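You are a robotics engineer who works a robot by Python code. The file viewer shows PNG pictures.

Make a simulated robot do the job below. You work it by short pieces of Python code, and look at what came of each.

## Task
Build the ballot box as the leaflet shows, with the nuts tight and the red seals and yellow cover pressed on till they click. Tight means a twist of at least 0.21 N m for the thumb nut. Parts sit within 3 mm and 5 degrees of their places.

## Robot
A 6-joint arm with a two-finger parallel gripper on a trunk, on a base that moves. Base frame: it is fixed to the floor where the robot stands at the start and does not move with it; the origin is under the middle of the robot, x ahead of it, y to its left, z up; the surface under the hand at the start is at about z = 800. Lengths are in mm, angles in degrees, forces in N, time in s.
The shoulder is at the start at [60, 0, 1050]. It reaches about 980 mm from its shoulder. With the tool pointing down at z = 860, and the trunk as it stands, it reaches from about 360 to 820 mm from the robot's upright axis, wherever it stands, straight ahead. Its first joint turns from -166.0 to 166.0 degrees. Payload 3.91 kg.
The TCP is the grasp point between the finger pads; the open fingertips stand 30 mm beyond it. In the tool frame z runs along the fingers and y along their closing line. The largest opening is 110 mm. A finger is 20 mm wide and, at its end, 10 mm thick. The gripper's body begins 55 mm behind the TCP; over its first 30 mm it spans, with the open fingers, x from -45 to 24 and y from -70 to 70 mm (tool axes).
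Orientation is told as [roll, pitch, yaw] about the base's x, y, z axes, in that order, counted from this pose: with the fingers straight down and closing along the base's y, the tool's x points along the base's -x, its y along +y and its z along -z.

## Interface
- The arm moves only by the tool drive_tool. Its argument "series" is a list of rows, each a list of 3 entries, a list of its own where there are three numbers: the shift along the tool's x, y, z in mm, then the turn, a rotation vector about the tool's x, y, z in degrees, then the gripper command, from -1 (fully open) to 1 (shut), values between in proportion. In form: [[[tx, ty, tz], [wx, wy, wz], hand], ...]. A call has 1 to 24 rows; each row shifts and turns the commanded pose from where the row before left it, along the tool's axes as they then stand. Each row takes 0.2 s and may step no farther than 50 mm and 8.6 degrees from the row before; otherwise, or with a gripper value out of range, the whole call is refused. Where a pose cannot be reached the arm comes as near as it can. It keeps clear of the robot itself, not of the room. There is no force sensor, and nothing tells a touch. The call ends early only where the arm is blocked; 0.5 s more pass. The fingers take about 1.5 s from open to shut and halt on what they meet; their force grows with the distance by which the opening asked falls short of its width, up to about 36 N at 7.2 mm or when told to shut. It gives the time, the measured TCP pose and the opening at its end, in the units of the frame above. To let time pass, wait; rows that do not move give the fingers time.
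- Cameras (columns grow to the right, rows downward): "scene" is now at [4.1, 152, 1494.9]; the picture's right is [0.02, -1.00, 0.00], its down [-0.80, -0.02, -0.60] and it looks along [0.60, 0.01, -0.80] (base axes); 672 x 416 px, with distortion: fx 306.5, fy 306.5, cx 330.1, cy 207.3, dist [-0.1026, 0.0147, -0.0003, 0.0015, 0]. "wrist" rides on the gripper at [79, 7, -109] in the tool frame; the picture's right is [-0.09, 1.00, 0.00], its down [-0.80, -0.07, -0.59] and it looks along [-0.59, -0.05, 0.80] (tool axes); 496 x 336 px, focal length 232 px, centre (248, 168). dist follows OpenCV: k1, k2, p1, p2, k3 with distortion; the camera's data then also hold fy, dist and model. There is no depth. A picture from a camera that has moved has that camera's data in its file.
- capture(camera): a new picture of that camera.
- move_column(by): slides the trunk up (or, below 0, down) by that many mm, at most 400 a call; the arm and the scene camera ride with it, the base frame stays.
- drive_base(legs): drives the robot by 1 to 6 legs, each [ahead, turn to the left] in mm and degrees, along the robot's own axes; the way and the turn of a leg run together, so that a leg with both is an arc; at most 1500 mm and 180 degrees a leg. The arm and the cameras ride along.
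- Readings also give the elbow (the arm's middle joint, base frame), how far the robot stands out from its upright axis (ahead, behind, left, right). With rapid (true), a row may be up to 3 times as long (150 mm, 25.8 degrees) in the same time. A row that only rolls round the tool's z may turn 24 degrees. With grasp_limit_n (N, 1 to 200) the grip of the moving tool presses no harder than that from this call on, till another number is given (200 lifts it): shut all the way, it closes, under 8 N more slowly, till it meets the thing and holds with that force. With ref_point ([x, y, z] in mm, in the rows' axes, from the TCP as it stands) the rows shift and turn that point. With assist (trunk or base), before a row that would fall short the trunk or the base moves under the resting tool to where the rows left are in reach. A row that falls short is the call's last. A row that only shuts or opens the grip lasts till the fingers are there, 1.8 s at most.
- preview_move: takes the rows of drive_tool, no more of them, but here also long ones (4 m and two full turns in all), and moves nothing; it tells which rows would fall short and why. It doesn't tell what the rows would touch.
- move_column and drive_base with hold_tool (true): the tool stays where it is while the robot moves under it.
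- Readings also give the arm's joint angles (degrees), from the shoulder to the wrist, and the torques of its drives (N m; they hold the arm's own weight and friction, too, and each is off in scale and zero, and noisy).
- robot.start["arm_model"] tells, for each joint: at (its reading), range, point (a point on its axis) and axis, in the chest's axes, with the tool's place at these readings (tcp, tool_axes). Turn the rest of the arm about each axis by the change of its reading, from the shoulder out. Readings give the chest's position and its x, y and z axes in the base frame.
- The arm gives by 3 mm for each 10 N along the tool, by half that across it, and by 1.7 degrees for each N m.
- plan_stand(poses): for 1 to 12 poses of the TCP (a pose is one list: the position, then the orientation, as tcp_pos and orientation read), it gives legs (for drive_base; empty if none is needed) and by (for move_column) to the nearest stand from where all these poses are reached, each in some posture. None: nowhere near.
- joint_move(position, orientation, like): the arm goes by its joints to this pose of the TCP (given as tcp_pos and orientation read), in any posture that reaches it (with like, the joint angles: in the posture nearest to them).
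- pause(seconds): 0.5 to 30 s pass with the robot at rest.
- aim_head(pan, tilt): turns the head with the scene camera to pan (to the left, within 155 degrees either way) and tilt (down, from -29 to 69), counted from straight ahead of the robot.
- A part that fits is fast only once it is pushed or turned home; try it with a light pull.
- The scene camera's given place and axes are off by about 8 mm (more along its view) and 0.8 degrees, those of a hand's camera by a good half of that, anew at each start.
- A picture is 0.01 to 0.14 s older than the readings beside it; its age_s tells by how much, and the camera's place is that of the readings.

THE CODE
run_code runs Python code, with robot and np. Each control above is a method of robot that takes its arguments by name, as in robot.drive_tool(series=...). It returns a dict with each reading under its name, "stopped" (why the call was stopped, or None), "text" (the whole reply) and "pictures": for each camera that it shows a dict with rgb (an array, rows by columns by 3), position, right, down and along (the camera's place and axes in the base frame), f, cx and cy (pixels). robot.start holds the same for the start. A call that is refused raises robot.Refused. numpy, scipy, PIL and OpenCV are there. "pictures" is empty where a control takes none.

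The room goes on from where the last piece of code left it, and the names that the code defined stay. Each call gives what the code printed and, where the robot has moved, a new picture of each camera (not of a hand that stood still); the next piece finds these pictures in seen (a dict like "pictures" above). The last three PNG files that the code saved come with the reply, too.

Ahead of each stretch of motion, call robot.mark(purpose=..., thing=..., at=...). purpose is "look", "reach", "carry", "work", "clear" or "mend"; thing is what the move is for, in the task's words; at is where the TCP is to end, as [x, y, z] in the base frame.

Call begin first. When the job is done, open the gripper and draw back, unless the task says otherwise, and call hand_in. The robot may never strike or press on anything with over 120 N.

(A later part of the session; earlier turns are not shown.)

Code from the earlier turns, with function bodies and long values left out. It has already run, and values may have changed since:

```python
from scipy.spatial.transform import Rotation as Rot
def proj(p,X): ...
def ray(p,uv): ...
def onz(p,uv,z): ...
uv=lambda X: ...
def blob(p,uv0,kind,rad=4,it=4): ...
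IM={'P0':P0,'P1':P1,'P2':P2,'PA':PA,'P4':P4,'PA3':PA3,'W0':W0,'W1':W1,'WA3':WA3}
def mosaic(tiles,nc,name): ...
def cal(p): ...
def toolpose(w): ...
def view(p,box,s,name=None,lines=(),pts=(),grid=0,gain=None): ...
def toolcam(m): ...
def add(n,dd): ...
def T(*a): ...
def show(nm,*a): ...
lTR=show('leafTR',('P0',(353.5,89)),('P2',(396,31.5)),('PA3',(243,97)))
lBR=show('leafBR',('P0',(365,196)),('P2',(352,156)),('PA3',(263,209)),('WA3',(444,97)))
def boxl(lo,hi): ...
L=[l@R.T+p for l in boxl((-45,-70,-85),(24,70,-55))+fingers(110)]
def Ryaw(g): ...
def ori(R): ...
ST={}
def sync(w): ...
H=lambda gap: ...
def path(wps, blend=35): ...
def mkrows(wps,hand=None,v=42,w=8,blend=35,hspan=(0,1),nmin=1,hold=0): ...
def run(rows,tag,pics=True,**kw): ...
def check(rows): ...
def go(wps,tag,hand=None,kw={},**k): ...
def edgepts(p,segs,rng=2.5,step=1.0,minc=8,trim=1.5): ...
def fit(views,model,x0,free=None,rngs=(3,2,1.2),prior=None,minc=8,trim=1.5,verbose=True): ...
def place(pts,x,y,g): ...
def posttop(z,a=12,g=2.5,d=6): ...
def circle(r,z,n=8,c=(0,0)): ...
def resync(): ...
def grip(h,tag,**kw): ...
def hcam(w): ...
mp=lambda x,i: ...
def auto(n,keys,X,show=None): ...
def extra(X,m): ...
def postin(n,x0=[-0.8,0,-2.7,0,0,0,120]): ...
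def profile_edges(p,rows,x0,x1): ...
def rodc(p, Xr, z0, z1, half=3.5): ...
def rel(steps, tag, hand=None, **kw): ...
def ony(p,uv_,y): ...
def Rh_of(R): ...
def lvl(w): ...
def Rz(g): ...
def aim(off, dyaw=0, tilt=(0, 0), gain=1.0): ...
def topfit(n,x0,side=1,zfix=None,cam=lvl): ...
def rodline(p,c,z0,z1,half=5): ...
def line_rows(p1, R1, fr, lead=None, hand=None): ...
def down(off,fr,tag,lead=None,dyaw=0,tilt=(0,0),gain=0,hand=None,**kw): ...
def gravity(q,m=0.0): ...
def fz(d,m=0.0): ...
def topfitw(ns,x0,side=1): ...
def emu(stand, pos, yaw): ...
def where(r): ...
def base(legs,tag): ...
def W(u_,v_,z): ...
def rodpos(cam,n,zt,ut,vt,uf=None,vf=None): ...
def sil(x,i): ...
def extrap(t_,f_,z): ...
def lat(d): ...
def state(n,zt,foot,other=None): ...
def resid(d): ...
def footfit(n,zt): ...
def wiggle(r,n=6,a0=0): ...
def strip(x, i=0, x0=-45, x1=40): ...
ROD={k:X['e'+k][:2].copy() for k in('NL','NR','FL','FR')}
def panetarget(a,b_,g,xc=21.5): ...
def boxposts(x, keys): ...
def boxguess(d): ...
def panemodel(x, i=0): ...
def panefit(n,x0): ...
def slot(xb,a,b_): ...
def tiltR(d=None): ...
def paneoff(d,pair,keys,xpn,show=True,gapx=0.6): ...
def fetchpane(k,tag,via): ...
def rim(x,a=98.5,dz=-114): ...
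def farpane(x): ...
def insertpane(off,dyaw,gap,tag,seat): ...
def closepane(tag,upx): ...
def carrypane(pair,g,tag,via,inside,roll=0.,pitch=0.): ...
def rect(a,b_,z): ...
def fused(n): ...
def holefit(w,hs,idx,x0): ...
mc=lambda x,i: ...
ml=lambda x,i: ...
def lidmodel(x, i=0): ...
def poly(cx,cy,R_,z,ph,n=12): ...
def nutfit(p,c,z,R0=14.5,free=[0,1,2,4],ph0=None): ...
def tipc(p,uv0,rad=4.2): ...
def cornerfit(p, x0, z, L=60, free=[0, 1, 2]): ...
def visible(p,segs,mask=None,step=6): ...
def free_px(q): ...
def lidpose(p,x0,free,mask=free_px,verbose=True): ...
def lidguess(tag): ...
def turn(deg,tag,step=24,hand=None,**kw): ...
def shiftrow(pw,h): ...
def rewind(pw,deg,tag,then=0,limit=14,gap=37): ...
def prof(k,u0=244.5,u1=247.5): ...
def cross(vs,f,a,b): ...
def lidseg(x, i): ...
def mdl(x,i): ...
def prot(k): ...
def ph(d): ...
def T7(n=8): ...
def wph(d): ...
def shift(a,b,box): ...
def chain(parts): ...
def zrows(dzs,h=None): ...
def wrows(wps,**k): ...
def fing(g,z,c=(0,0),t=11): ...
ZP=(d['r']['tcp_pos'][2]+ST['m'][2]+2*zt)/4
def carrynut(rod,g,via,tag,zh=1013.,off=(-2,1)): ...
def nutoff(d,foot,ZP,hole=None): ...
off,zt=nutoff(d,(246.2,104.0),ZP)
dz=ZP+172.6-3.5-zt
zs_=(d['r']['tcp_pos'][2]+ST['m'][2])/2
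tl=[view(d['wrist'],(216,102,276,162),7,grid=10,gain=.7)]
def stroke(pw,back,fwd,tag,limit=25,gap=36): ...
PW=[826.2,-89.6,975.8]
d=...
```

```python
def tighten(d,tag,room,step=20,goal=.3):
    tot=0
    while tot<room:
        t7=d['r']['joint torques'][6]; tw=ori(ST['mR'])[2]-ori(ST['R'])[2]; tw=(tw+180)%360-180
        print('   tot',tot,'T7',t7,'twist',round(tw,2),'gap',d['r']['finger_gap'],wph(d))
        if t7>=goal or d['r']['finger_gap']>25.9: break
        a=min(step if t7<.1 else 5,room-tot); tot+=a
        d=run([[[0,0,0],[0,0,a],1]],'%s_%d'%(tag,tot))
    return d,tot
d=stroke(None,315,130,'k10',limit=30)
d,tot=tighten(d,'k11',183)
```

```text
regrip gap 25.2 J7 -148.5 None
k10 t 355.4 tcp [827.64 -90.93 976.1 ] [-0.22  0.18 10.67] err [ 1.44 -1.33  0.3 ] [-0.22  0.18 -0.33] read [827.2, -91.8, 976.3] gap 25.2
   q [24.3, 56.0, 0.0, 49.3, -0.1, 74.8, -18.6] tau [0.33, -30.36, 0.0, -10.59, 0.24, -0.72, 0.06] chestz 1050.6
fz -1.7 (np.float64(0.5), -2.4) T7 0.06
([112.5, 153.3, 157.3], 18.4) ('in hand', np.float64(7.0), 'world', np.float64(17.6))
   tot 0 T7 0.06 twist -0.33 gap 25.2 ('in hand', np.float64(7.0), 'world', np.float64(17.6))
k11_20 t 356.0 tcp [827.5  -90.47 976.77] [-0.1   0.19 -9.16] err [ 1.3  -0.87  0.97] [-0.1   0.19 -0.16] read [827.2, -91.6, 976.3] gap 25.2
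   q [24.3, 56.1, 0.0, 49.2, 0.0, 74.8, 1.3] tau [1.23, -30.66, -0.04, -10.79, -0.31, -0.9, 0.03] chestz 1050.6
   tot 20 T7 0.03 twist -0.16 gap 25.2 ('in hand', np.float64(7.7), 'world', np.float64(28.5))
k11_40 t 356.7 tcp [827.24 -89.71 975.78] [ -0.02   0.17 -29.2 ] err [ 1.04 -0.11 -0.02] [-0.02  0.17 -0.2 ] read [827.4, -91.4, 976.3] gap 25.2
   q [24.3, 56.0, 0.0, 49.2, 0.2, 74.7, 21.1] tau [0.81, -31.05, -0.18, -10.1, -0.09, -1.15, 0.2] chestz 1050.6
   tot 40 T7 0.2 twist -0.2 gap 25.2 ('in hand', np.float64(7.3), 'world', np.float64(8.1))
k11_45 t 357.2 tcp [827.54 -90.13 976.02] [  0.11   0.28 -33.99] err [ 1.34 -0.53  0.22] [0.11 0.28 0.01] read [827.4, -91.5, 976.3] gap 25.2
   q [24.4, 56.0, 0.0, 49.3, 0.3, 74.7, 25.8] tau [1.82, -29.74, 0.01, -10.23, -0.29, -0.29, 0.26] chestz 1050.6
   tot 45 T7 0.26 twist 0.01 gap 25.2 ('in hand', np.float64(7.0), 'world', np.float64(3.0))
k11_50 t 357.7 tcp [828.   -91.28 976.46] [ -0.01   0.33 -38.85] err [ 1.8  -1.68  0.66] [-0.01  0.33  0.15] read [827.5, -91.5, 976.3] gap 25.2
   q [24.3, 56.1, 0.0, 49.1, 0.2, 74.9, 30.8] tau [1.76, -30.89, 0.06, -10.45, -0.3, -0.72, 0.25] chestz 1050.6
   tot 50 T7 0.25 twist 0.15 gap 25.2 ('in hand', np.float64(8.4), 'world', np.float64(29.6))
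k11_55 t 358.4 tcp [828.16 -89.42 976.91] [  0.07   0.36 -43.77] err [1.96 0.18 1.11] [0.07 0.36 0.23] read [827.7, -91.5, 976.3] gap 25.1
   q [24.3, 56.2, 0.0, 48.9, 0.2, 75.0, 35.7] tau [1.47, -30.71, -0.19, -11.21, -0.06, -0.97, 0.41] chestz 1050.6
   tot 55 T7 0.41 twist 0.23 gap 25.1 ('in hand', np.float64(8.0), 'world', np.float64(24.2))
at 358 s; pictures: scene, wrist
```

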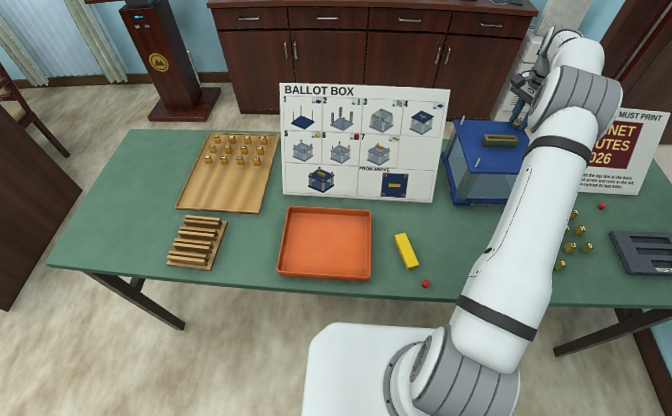

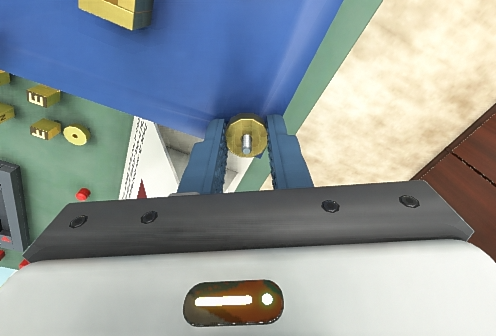

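```python
print(L,lTR,lBR)
edge=[[lBR,lTR],[lTR,lTR+W(0,100,0)]]
tl=[]
for k in('c5','c6','c9','c13','k6','j17_96'):
    p_=fused(k); tl.append(view(p_,(0,0,496,230),1.45,lines=[[lBR+(lTR-lBR)*t for t in np.linspace(0,1,12)],[lTR,lTR+W(0,30,0)]],pts=[[*ROD['FL'],972]]))
mosaic(tl,2,'a.png')
print(uv(lTR),uv(lBR),uv(np.r_[ROD['FL'],0]))
view(cal(IM['k11_55s']),(420,70,500,210),7,'b.png',lines=[[lBR,lTR]],pts=[[*ROD['FL'],972]],grid=10)
```

```text
[array([[ 642.26904944, -357.15841549, 1213.81522595],
       [ 575.88789087, -375.98614656, 1214.05674181],
       [ 537.68626549, -241.2989822 , 1213.99694163],
       [ 604.06742406, -222.47125113, 1213.75542577],
       [ 642.26904944, -357.15841549, 1213.81522595]]), array([[ 642.17152402, -357.19939656, 1183.81541246],
       [ 575.79036545, -376.02712763, 1184.05692832],
       [ 537.58874008, -241.33996327, 1183.99712815],
       [ 603.96989864, -222.5122322 , 1183.75561229],
       [ 642.17152402, -357.19939656, 1183.81541246]]), array([[ 642.26904944, -357.15841549, 1213.81522595],
       [ 642.17152402, -357.19939656, 1183.81541246]]), array([[ 604.06742406, -222.47125113, 1213.75542577],
       [ 603.96989864, -222.5122322 , 1183.75561229]]), array([[ 575.88789087, -375.98614656, 1214.05674181],
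       [ 575.79036545, -376.02712763, 1184.05692832]]), array([[ 537.68626549, -241.2989822 , 1213.99694163],
       [ 537.58874008, -241.33996327, 1183.99712815]]), array([[ 585.05219538, -357.82405191, 1149.00173554],
       [ 584.88965301, -357.89235369, 1099.00204639],
       [ 604.13056854, -352.43504034, 1098.93204179],
       [ 604.2931109 , -352.36673856, 1148.93173094]]), array([[ 555.03663258, -251.99842277, 1148.95474969],
       [ 554.87409022, -252.06672455, 1098.95506054],
       [ 574.11500574, -246.6094112 , 1098.88505594],
       [ 574.27754811, -246.54110942, 1148.88474509]])] [ 734.03274456  115.58916115 1058.62934006] [587.42580472  76.43744727 802.18998021]
(736, -99) (585, -95) (759, -164)
at 358 s; pictures: a.png, b.png
```

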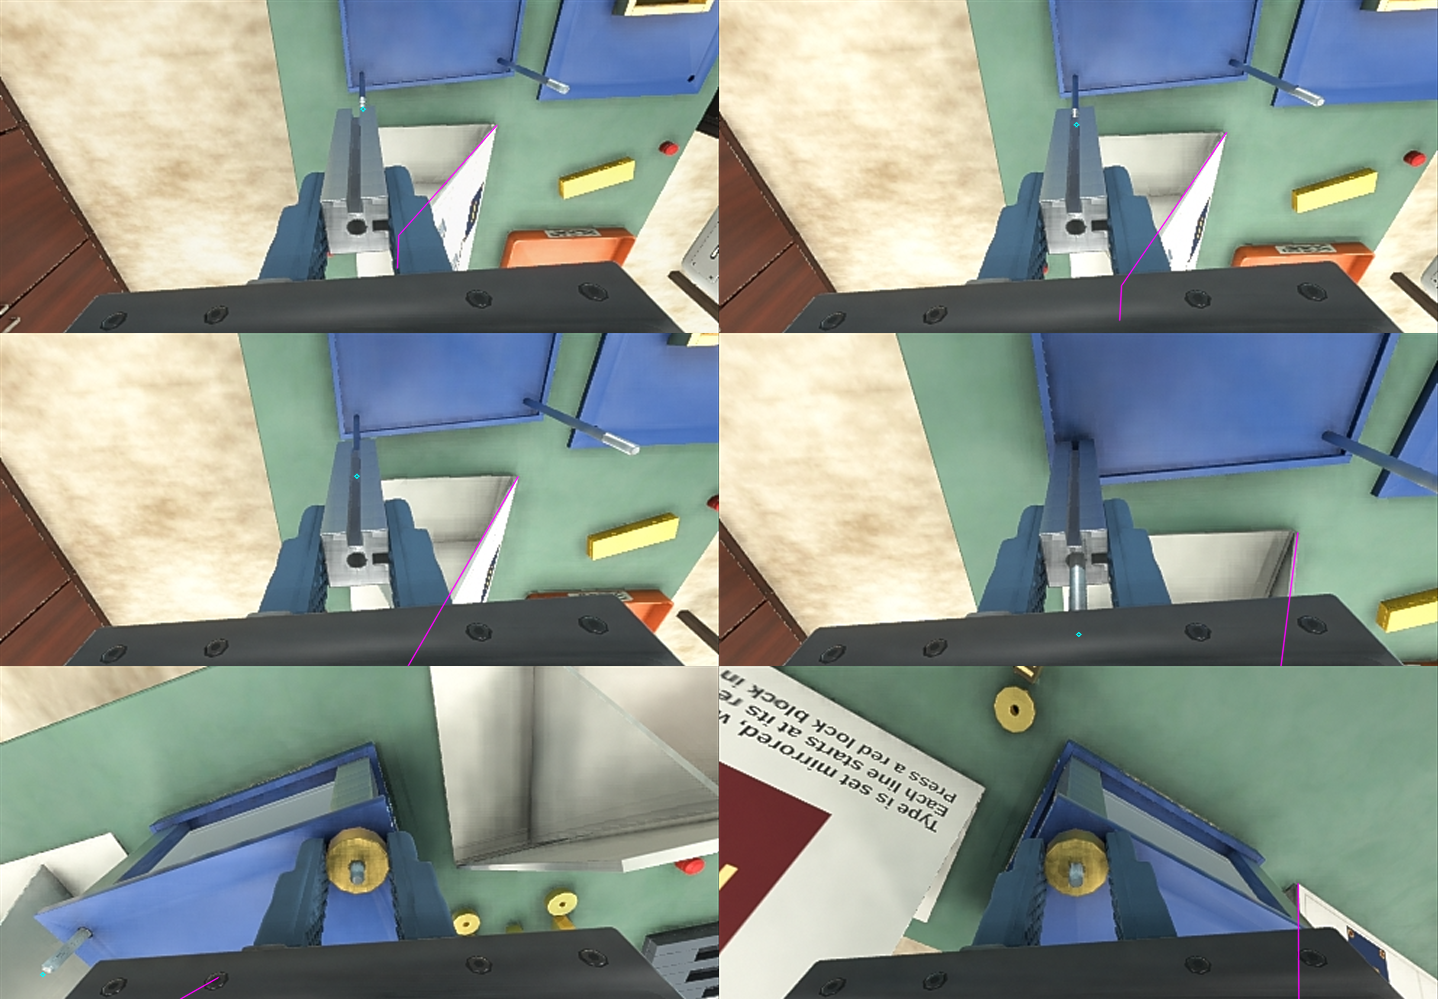

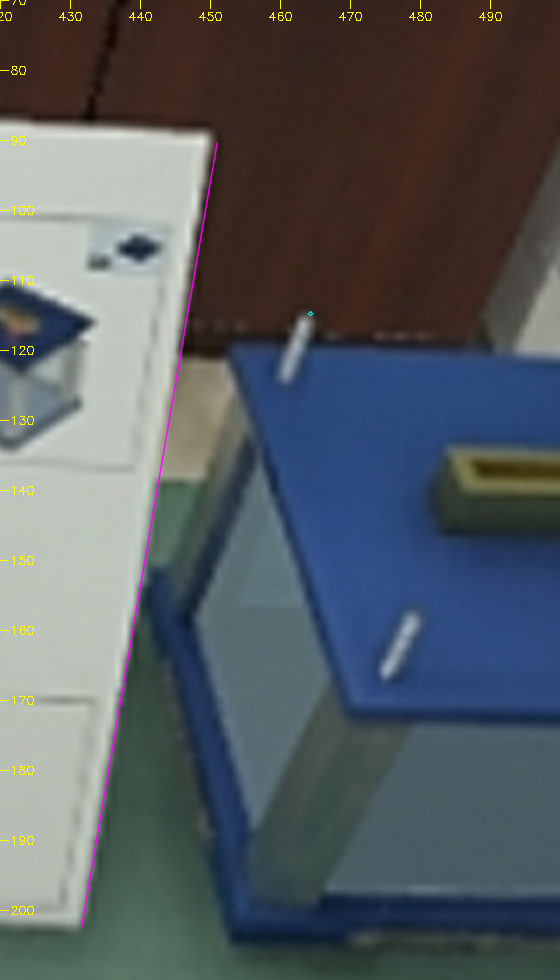

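```python
hp=hcam(IM['k11_55w'])
for q in((68,203),(424,180),(23,258),(474,232)):
    dd=ray(hp,q)[0]; t_=(-24-hp['position'][0])/dd[0]; print(q,(hp['position']+dd*t_).round(1))
tl=[]
for k in('j17_144','j17_192','j17_240','j17_288','j17_96','j15a'):
    w_=IM[k+'w']; s=cal(IM[k+'s']); c0=np.array(w_['position']); Rm=np.array([w_['right'],w_['down'],w_['along']])
    q=proj(s,c0)[0]; a=13
    cs=np.array([[x,y,z] for x in(-a,a) for y in(-a,a) for z in(0,-2*a)])@Rm+c0
    ln=[[cs[i],cs[j]] for i in range(8) for j in range(i) if bin(i^j).count('1')==1]
    box=(int(q[0])-16,int(q[1])-18,int(q[0])+20,int(q[1])+14)
    tl.append(view(s,box,13,lines=ln,pts=[c0],gain=.6))
    print(k,(cs[:,2].min()-toolpose(w_)[0][2]).round(1))
mosaic(tl,3,'a.png')
```

```text
(68, 203) [-24.  -51.9  55.9]
(424, 180) [-24.   52.9  55.8]
(23, 258) [-24.  -51.1  74.5]
(474, 232) [-24.   52.9  73.9]
j17_144 100.7
j17_192 101.1
j17_240 100.8
j17_288 101.3
j17_96 100.9
j15a 100.1
at 358 s; pictures: a.png
```

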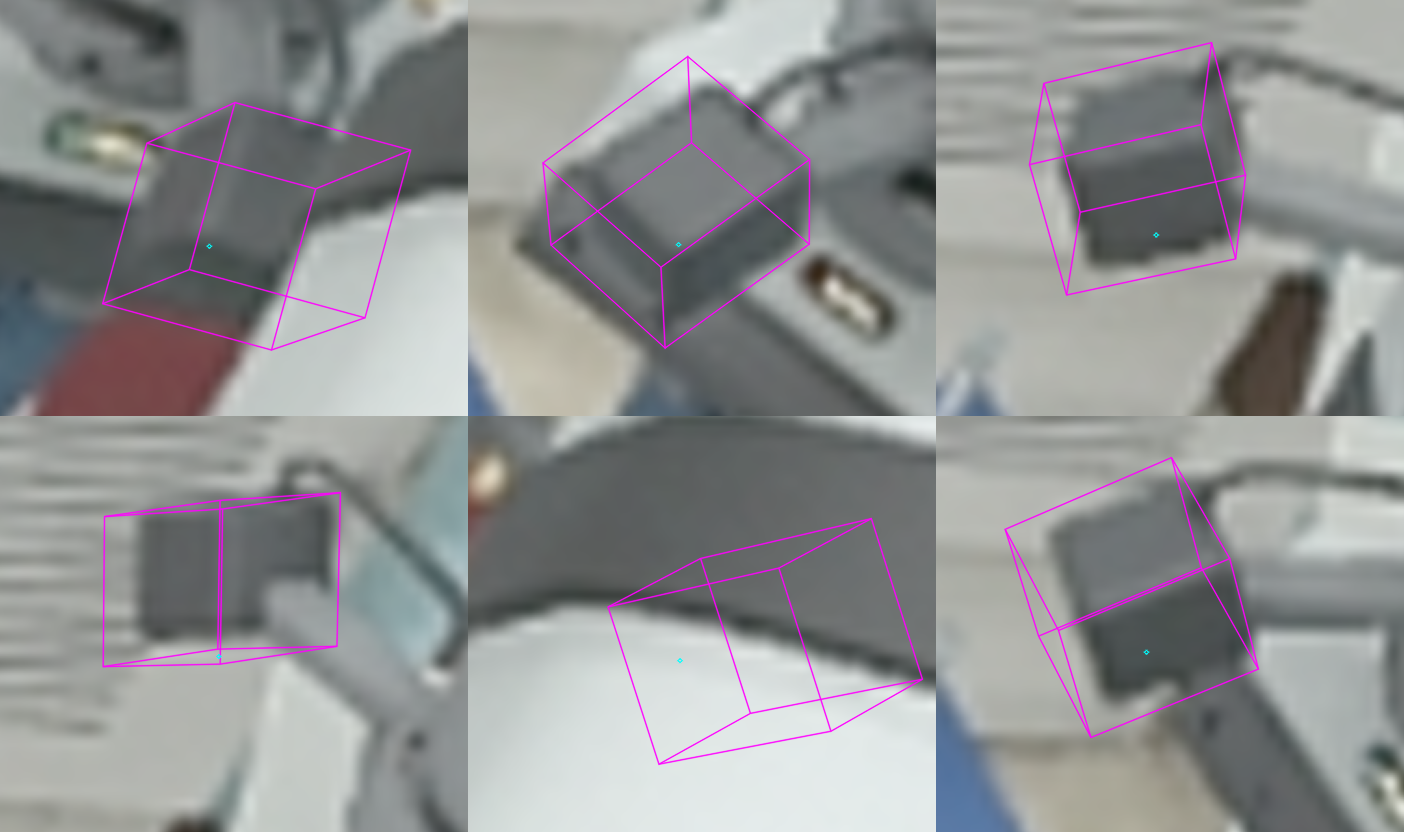

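```python
est=[nutfit(fused(k),(708,-296),810.8,R0=13.9) for k in('j17_144','j17_330','k3','k4')]
n3=np.mean([e[:2] for e in est],0); ph3=np.median([e[4] for e in est]); print(n3,ph3)
g3=ph3-7.5; g3=g3+15*round((24-g3)/15); print('gamma',g3)
def leave(h=H(36),thing='thumb nut'):
    p=ST['p']; robot.mark(purpose='clear',thing=thing,at=[float(p[0]),float(p[1]),float(p[2]+50)])
    r=robot.drive_tool(series=[[[0,0,0],[0,0,0],h]],grasp_limit_n=200); ST['h']=h; print('gap',r['finger_gap'])
leave()
robot.mark(purpose='reach',thing='thumb nut',at=[float(n3[0]),float(n3[1]),831])
p=ST['p'].copy(); c=n3+[-2,0.7]
rows=chain([wrows([((p[0],p[1],1040),-39),((c[0]+12,c[1]+22,1015),g3-8),((c[0],c[1],920),g3),((c[0],c[1],879),g3)],v=42,blend=28),zrows([-7,-3])])
print(len(rows),check(rows)); d=run(rows,'l0')
lw=lvl(d['wrist']); zt=(d['r']['tcp_pos'][2]+ST['m'][2])/2; xn=nutfit(lw,(0,0),810.8-zt,R0=13.8)
view(lw,(166,30,326,190),6,'a.png',lines=poly(*xn)+fing(36,828-zt,xn[:2]))
```

```text
nut [ 709.07 -298.5    14.06  810.8    15.06] mad 0.15 n 57
nut [ 707.26 -296.18   14.17  810.8    15.86] mad 0.06 n 78
nut [ 708.07 -296.08   14.26  810.8    15.24] mad 0.09 n 55
nut [ 709.18 -295.13   14.24  810.8    16.3 ] mad 0.07 n 59
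[ 708.39468467 -296.47191193] 15.550158421386385
gamma 23.050158421386385
gap 36.3
15 True
l0 t 362.4 tcp [ 708.19 -297.25  869.52] [ 0.13 -0.3  22.79] err [ 1.8  -1.47  0.52] [ 0.13 -0.3  -0.26] read [708.3, -297.0, 869.2] gap 36.3
   q [43.8, 53.4, 0.0, 72.1, 0.5, 54.4, -50.5] tau [-0.17, -26.47, 0.02, -6.74, 0.0, -0.01, 0.04] chestz 1050.6
nut [  0.33   0.55  13.77 -58.56  23.84] mad 0.11 n 91
at 362 s; pictures: scene, wrist, a.png
```

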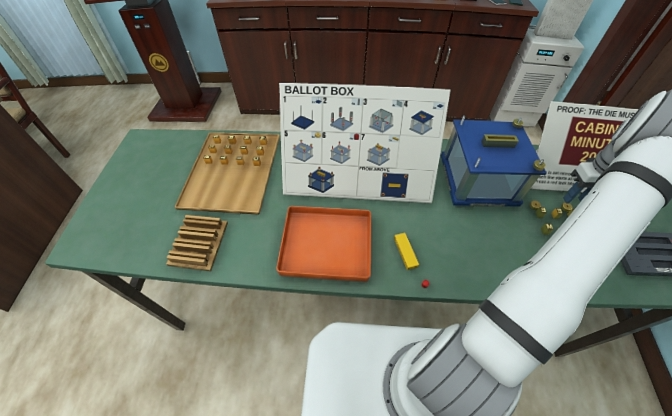

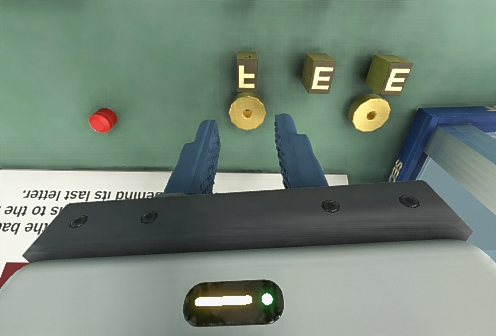

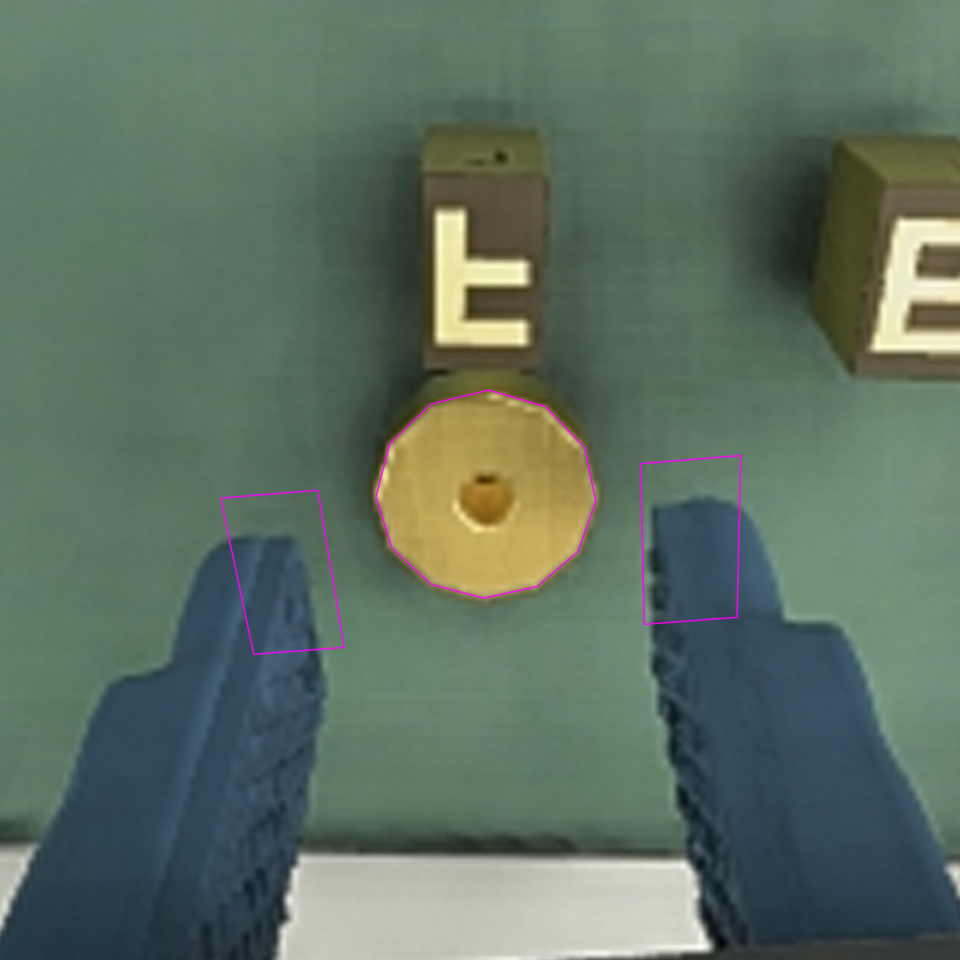

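```python
d=down([xn[0]-.6,xn[1]+.2,831.3-zt],[1.5,2.5,2,1.3,.7,.3],'l1',lead=.45,dyaw=1.3)
lw=lvl(d['wrist']); zt=(d['r']['tcp_pos'][2]+ST['m'][2])/2; xn=nutfit(lw,(0,0),810.8-zt,R0=13.8); print(fz(d))
a0=view(lw,(206,86,286,166),9,lines=poly(*xn))
if abs(xn[0])<2.5 and abs(xn[1])<2.5:
    pre=[[[-(xn[0]-.6),xn[1],0],[0,0,0],ST['h']]] if np.hypot(xn[0]-.6,xn[1])>.8 else []
    d=run(pre+[[[0,0,0],[0,0,0],1]],'l2'); ZP=(d['r']['tcp_pos'][2]+ST['m'][2]+2*zt)/4; print('pick z',ZP)
    if d['r']['finger_gap']>24:
        FLp=np.array([775.6,59.6])
        d=carrynut(FLp,168,[((700,-240,1045),60),((745,-20,1062),150)],'l3',off=(-2,1))
lw=lvl(d['wrist']); xh=nutfit(lw,(0,0),810.8-ZP,R0=13.8)
mosaic([a0,view(lw,(206,86,286,166),9,grid=5,gain=.8)],2,'a.png')
```

```text
l1 t 363.8 tcp [ 707.84 -296.69  833.31] [ 0.1  -0.29 24.02] err [ 1.99 -1.5   2.37] [ 0.1  -0.29 -0.33] read [708.3, -297.1, 832.3] gap 36.3
   q [43.7, 56.4, 0.0, 72.4, 0.5, 51.1, -51.7] tau [0.89, -27.02, 0.21, -6.53, -0.06, -0.01, -0.12] chestz 1050.6
nut [  1.11  -0.92  14.   -22.    22.66] mad 0.11 n 111
0.34582061030624156
l2 t 365.2 tcp [ 708.84 -296.15  834.09] [ 0.08 -0.35 24.02] err [ 2.15 -0.35  3.15] [ 0.08 -0.35 -0.33] read [709.3, -297.2, 832.9] gap 24.9
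   q [43.7, 56.6, 0.0, 71.9, 0.5, 51.3, -51.7] tau [-0.24, -24.15, -0.02, -6.14, -0.08, -0.16, -0.02] chestz 1050.9
pick z 833.1489192421682
27
l3 t 371.3 tcp [ 776.55   59.08 1014.7 ] [ -0.06   0.31 167.58] err [ 2.95 -1.52  1.7 ] [-0.06  0.31 -0.42] read [777.7, 59.3, 1015.0] gap 24.9
   q [12.0, 43.6, 0.0, 66.7, 0.0, 69.4, -163.2] tau [0.39, -24.57, -0.13, -7.52, -0.05, -0.05, -0.03] chestz 1050.9
nut [  0.31  -0.11  13.42 -22.35  21.78] mad 0.14 n 108
at 371 s; pictures: scene, wrist, a.png
```

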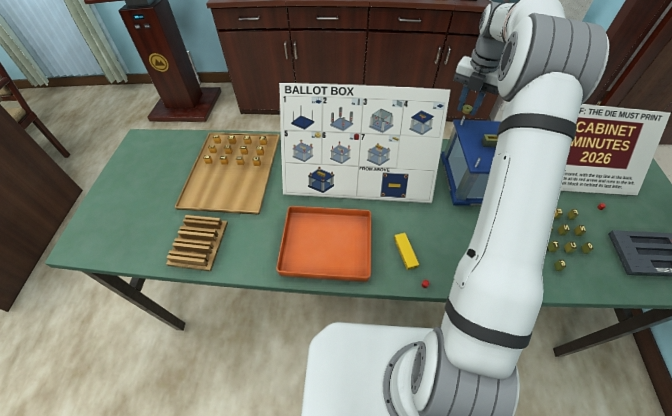

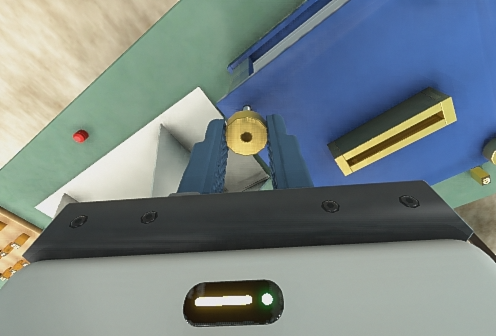

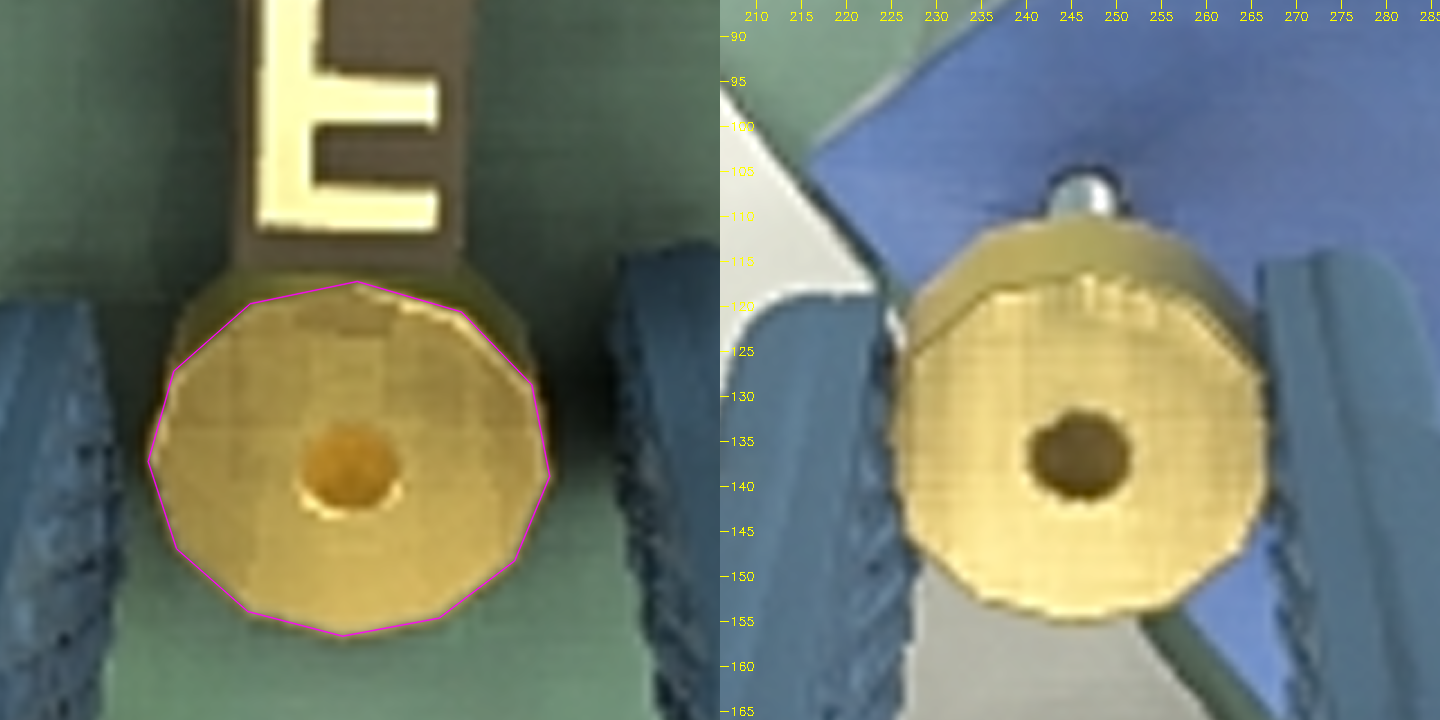

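```python
off,zt=nutoff(d,(246.4,105.4),ZP+.3)
dz=ZP+172.6-4.5-zt
d=down([off[0]+.4,off[1],dz],[2,3,3,2.5,2,1],'l4',lead=.3); print('fz',fz(d),lat(d))
zt=(d['r']['tcp_pos'][2]+ST['m'][2])/2
if fz(d)<5 and zt<ZP+172.6-2.5:
    tot=zt-(ZP+147.2)+3
    d=rel([(0,0,-tot*f_) for f_ in(.17,.27,.26,.17,.09,.04)],'l5'); print('fz',fz(d),lat(d),prot('l5'))
    zs_=(d['r']['tcp_pos'][2]+ST['m'][2])/2; print('stop at',zs_,'expected',ZP+148)
view(d['wrist'],(206,86,286,166),9,'a.png',grid=10,gain=.8)
```

```text
rod [  1.19   0.03 -70.35] hole [245.97 136.78] [  0.35  -0.2  -22.65] off [0.84 0.22] z 1014.8
l4 t 372.7 tcp [ 775.66   59.08 1005.32] [ -0.19   0.45 167.56] err [ 3.32 -1.57  5.92] [-0.19  0.45 -0.44] read [776.0, 59.5, 1004.2] gap 24.9
   q [11.9, 43.9, 0.0, 68.0, 0.0, 67.8, -163.2] tau [-0.3, -20.99, 0.25, -5.63, -0.17, -0.14, 0.02] chestz 1051.0
fz 7.595819434509626 (np.float64(-0.5), -0.5)
at 373 s; pictures: scene, wrist, a.png
```

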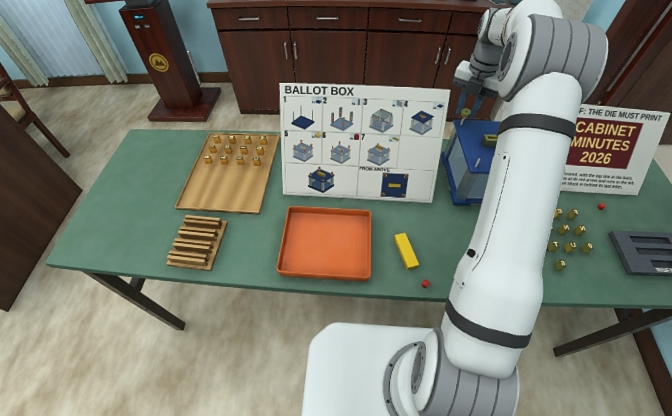

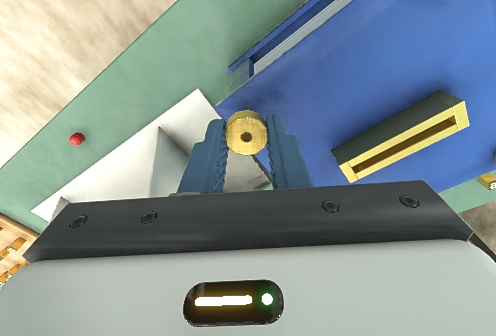

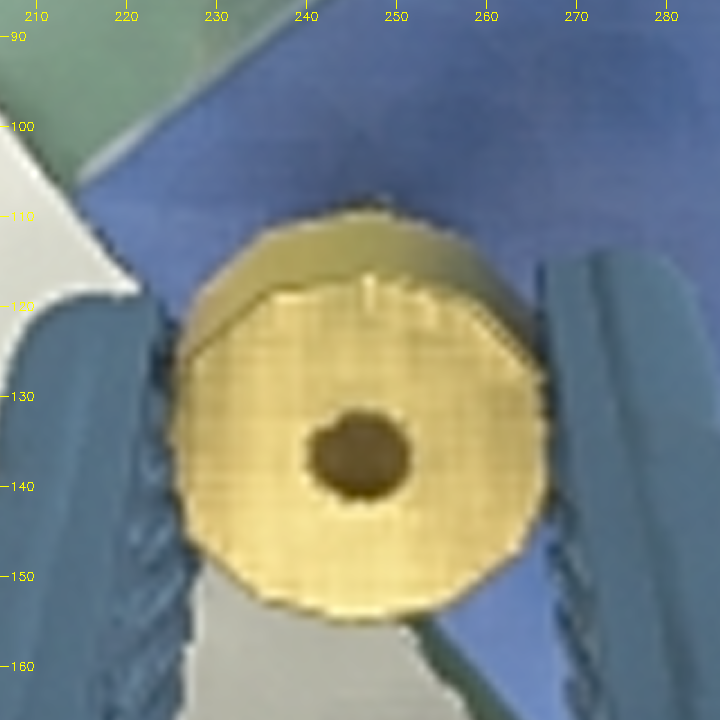

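```python
def cfit(k,px0,z,a1,a2,L1=45,L2=16):
    p_=hcam(IM[k+'w']); c0=onz(p_,px0,z)[0]
    def mdl(x,i):
        c=np.array([x[0],x[1],z]); e1=Rz(a1+x[2])@[1,0,0]; e2=Rz(a2+x[2])@[1,0,0]
        return [[c+3*e1,c+L1*e1],[c+2*e2,c+L2*e2]]
    x=fit([p_],mdl,[c0[0],c0[1],0],free=[0,1],rngs=(2,1.2,1),trim=.5); return x,view(p_,(196,66,296,146),7,lines=mdl(x,0))
g=167.6
a,ia=cfit('l3',(215.5,103.8),-70.35,19.45-90-g,19.45-180-g+0,L2=14)
b,ib=cfit('l4',(214.3,107.2),-60.3,19.45-90-g,19.45-180-g,L2=14)
print(b-a)
hp=hcam(IM['l3w']); print('rod in l3 hand frame',onz(hp,(246.4,105.4),-70.35)[0]+[3,0,0],'hole',onz(hp,(245.97,136.78),-22.65)[0])
mosaic([ia,ib],2,'a.png')
mosaic([view(IM[k+'w'],(232,96,262,120),23,grid=5,gain=.7) for k in('l3','l4','k3','k4','j9','j10')],2,'b.png')
```

```text
fit [ -4.9  -24.67   0.  ] n [67] mad 0.09
fit [ -5.5  -25.01   0.  ] n [69] mad 0.09
[-0.60389239 -0.34620778  0.        ]
rod in l3 hand frame [  1.56588137   0.10002042 -70.35      ] hole [  0.51700847  -0.16393628 -22.65      ]
at 373 s; pictures: a.png, b.png
```

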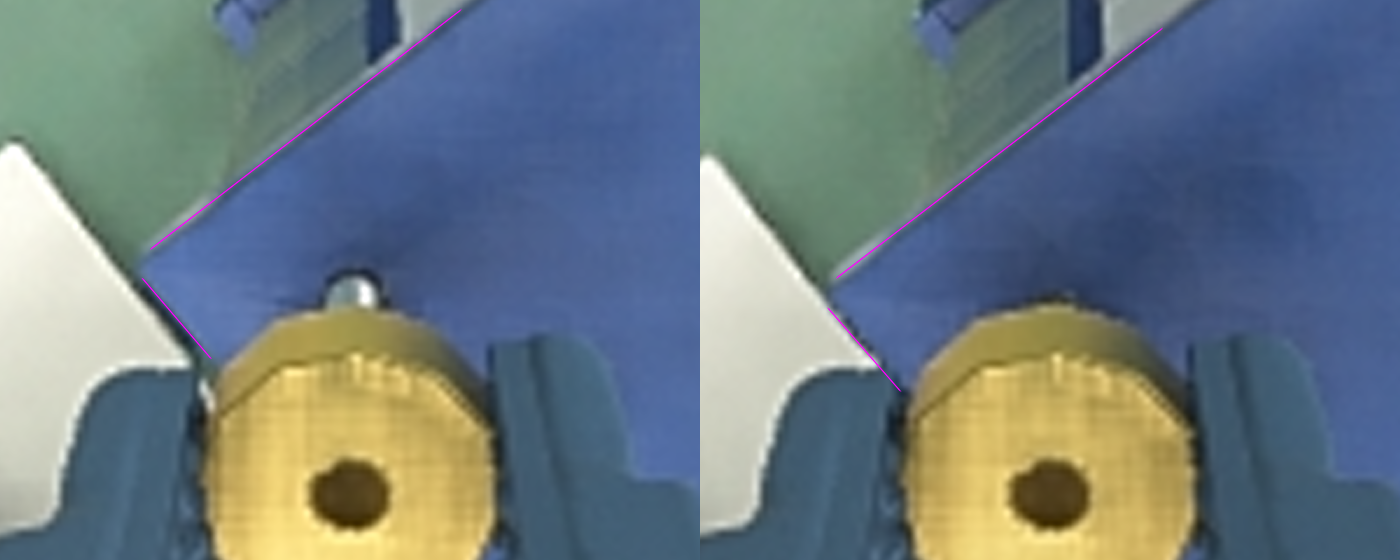

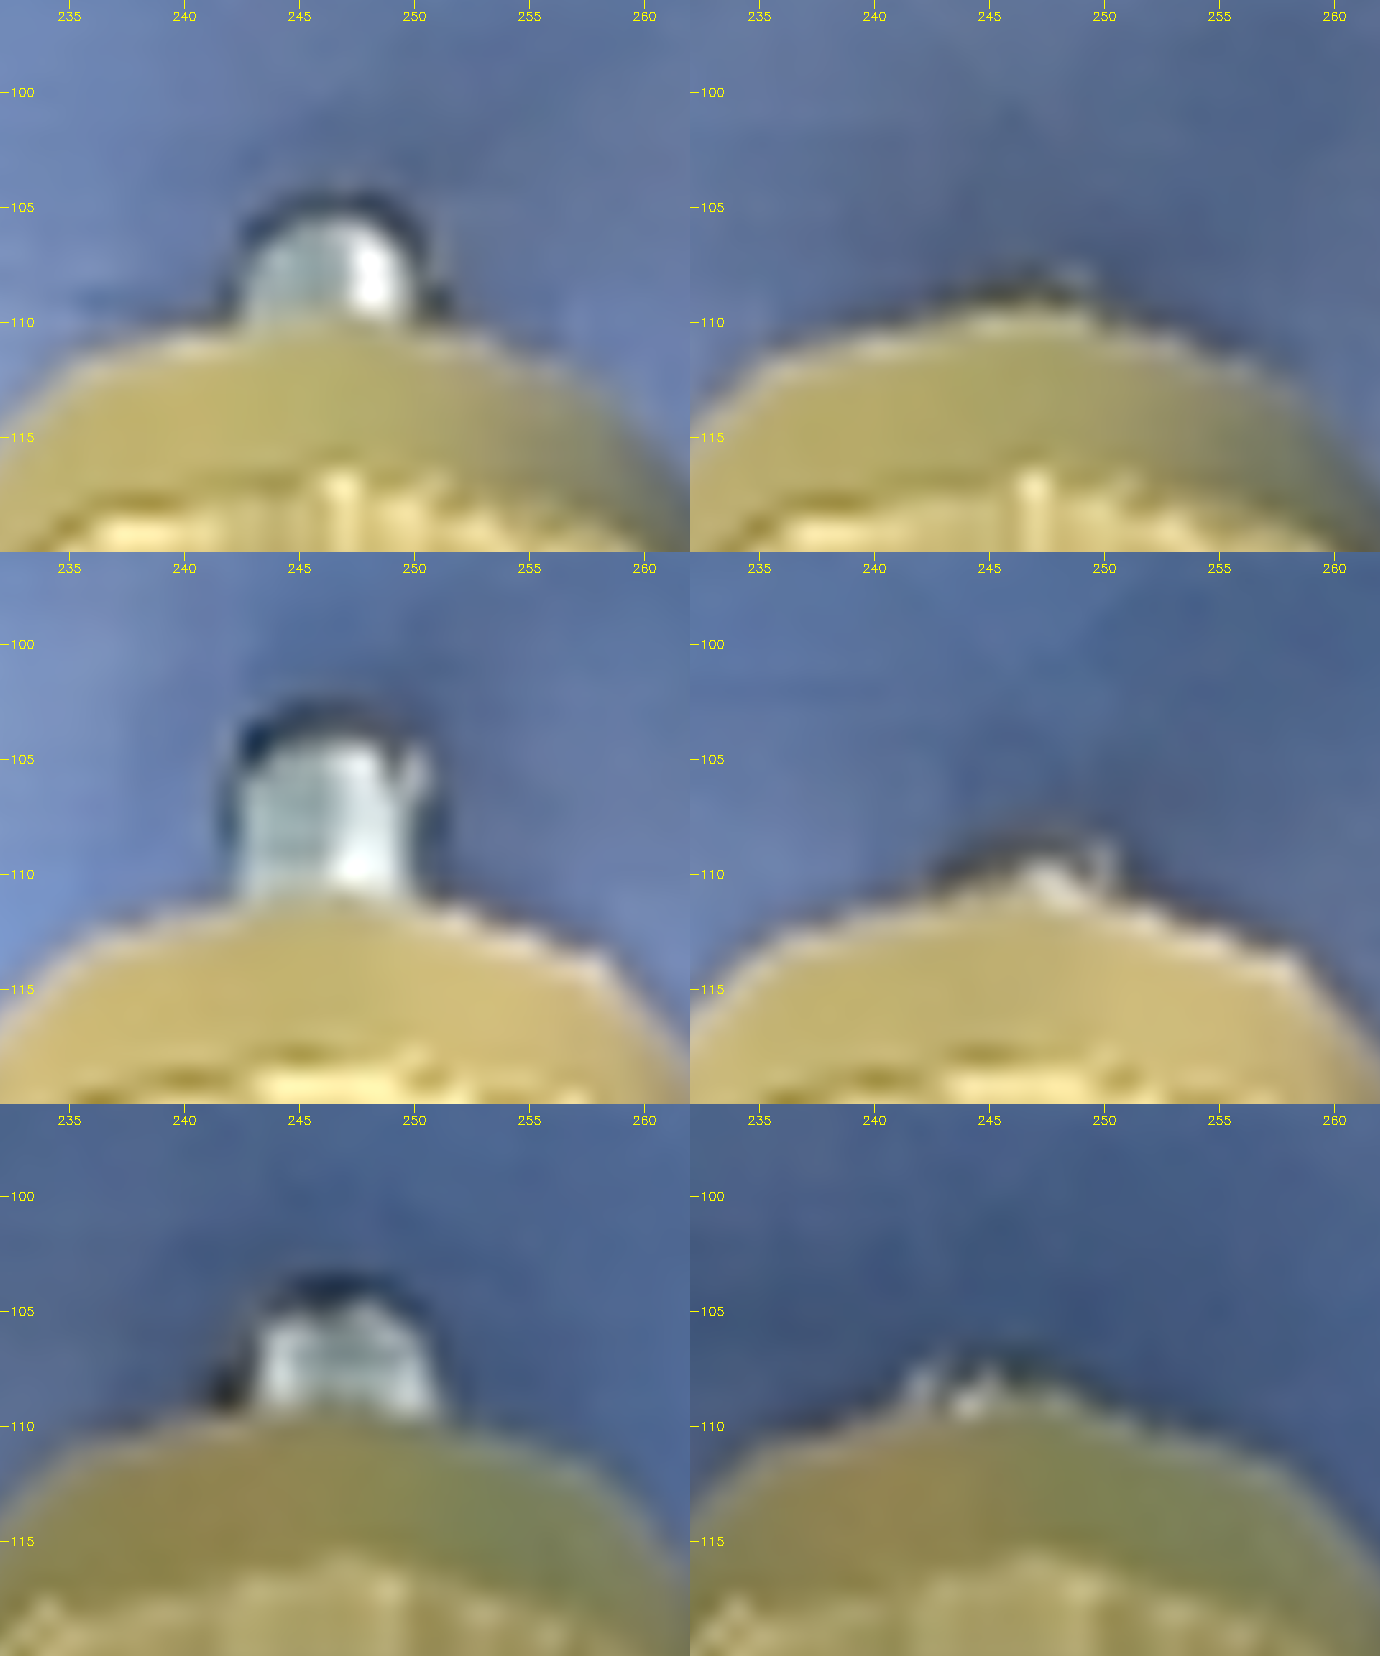

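```python
robot.mark(purpose='mend',thing='thumb nut',at=[775,59,1000])
d=rel([(0,0,4),(0.6,0,2),(0.6,0,0),(0,0,-2),(0,0,-2.5),(0,0,-1.5)],'l4b'); print('fz',fz(d),lat(d))
zt=(d['r']['tcp_pos'][2]+ST['m'][2])/2
if fz(d)<5 and zt<1003:
    robot.mark(purpose='carry',thing='thumb nut',at=[775,59,981])
    tot=zt-980.5+3.3
    d=rel([(0,0,-tot*f_) for f_ in(.17,.27,.26,.17,.09,.04)],'l5'); print('fz',fz(d),lat(d),prot('l5'))
    zs_=(d['r']['tcp_pos'][2]+ST['m'][2])/2; print('stop at',zs_,'expected',981)
view(d['wrist'],(206,86,286,166),9,'a.png',grid=10,gain=.8)
```

```text
l4b t 374.2 tcp [ 774.36   60.67 1000.  ] [ -0.21   0.32 167.5 ] err [ 3.2  -0.23  0.6 ] [-0.21  0.32 -0.5 ] read [773.7, 60.1, 1001.3] gap 24.9
   q [11.9, 43.7, 0.0, 69.0, 0.1, 67.1, -163.2] tau [0.27, -25.24, -0.24, -7.24, -0.32, 0.16, 0.02] chestz 1050.9
fz 0.5823528814913849 (np.float64(0.4), 0.5)
l5 t 375.5 tcp [773.99  59.74 982.16] [ -0.16   0.13 167.51] err [ 2.82 -1.15  6.21] [-0.16  0.13 -0.49] read [774.9, 60.3, 981.0] gap 24.9
   q [11.9, 45.0, 0.0, 69.7, 0.1, 65.2, -163.2] tau [1.83, -21.6, 0.01, -6.19, -0.67, -0.2, 0.04] chestz 1051.0
fz 6.79014843457772 (np.float64(2.9), -0.7) ([109.0, 146.6, 155.6], 14.3)
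stop at 981.5789766290637 expected 981
at 376 s; pictures: scene, wrist, a.png
```

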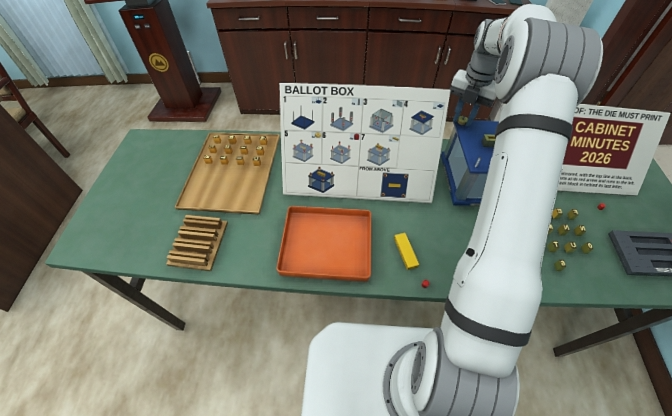

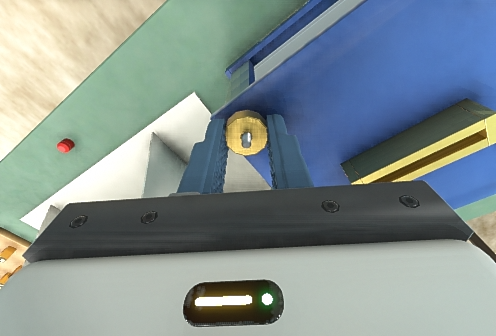

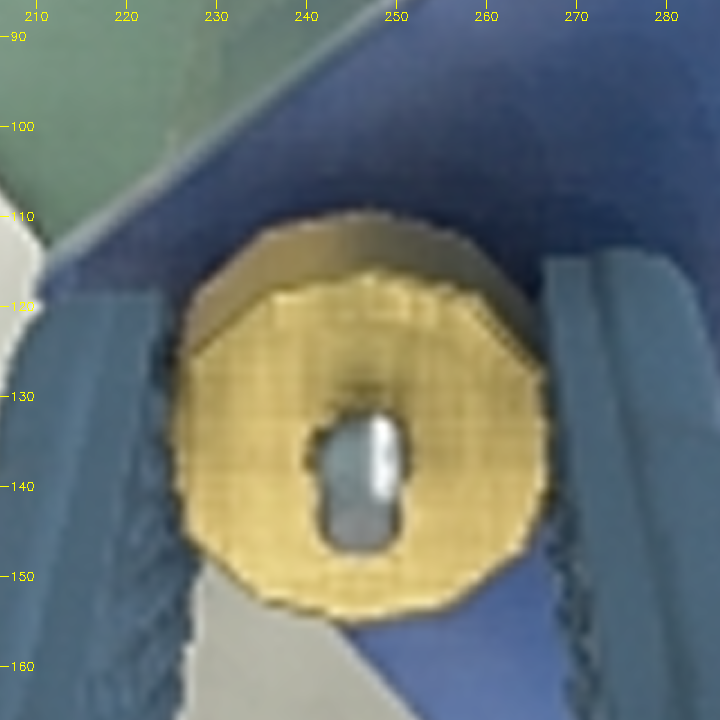

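```python
robot.mark(purpose='work',thing='thumb nut',at=[775,60,977])
rows=[[[-0.1,-0.5,0],[0,0,0],1]]+[[[0,0,0],[0,0,330/14],1]]*14
d=run(rows,'l6'); print(fz(d),lat(d),prot('l6'),wph(d))
sh=shift(IM['j3s'],IM['l6s'],(300,80,420,200)); print('leaflet shift',sh)
print(ST['p'])
view(d['wrist'],(206,86,286,166),9,'a.png',grid=10,gain=.8)
```

```text
l6 t 379.0 tcp [773.08  60.34 978.88] [   0.18    0.23 -162.01] err [ 1.91 -1.07  2.93] [ 0.18  0.23 -0.01] read [773.7, 58.5, 979.6] gap 24.9
   q [11.9, 45.0, 0.0, 69.9, -0.2, 64.9, 166.6] tau [0.92, -21.86, -0.11, -6.96, -0.22, -0.11, -0.02] chestz 1050.9
6.350888809904387 (np.float64(1.5), -0.4) ([109.2, 148.5, 155.8], 16.0) ('in hand', np.float64(23.1), 'world', np.float64(11.1))
leaflet shift [ 0.1  -0.03]
[771.17245037  61.40871595 975.94895264]
at 379 s; pictures: scene, wrist, a.png
```

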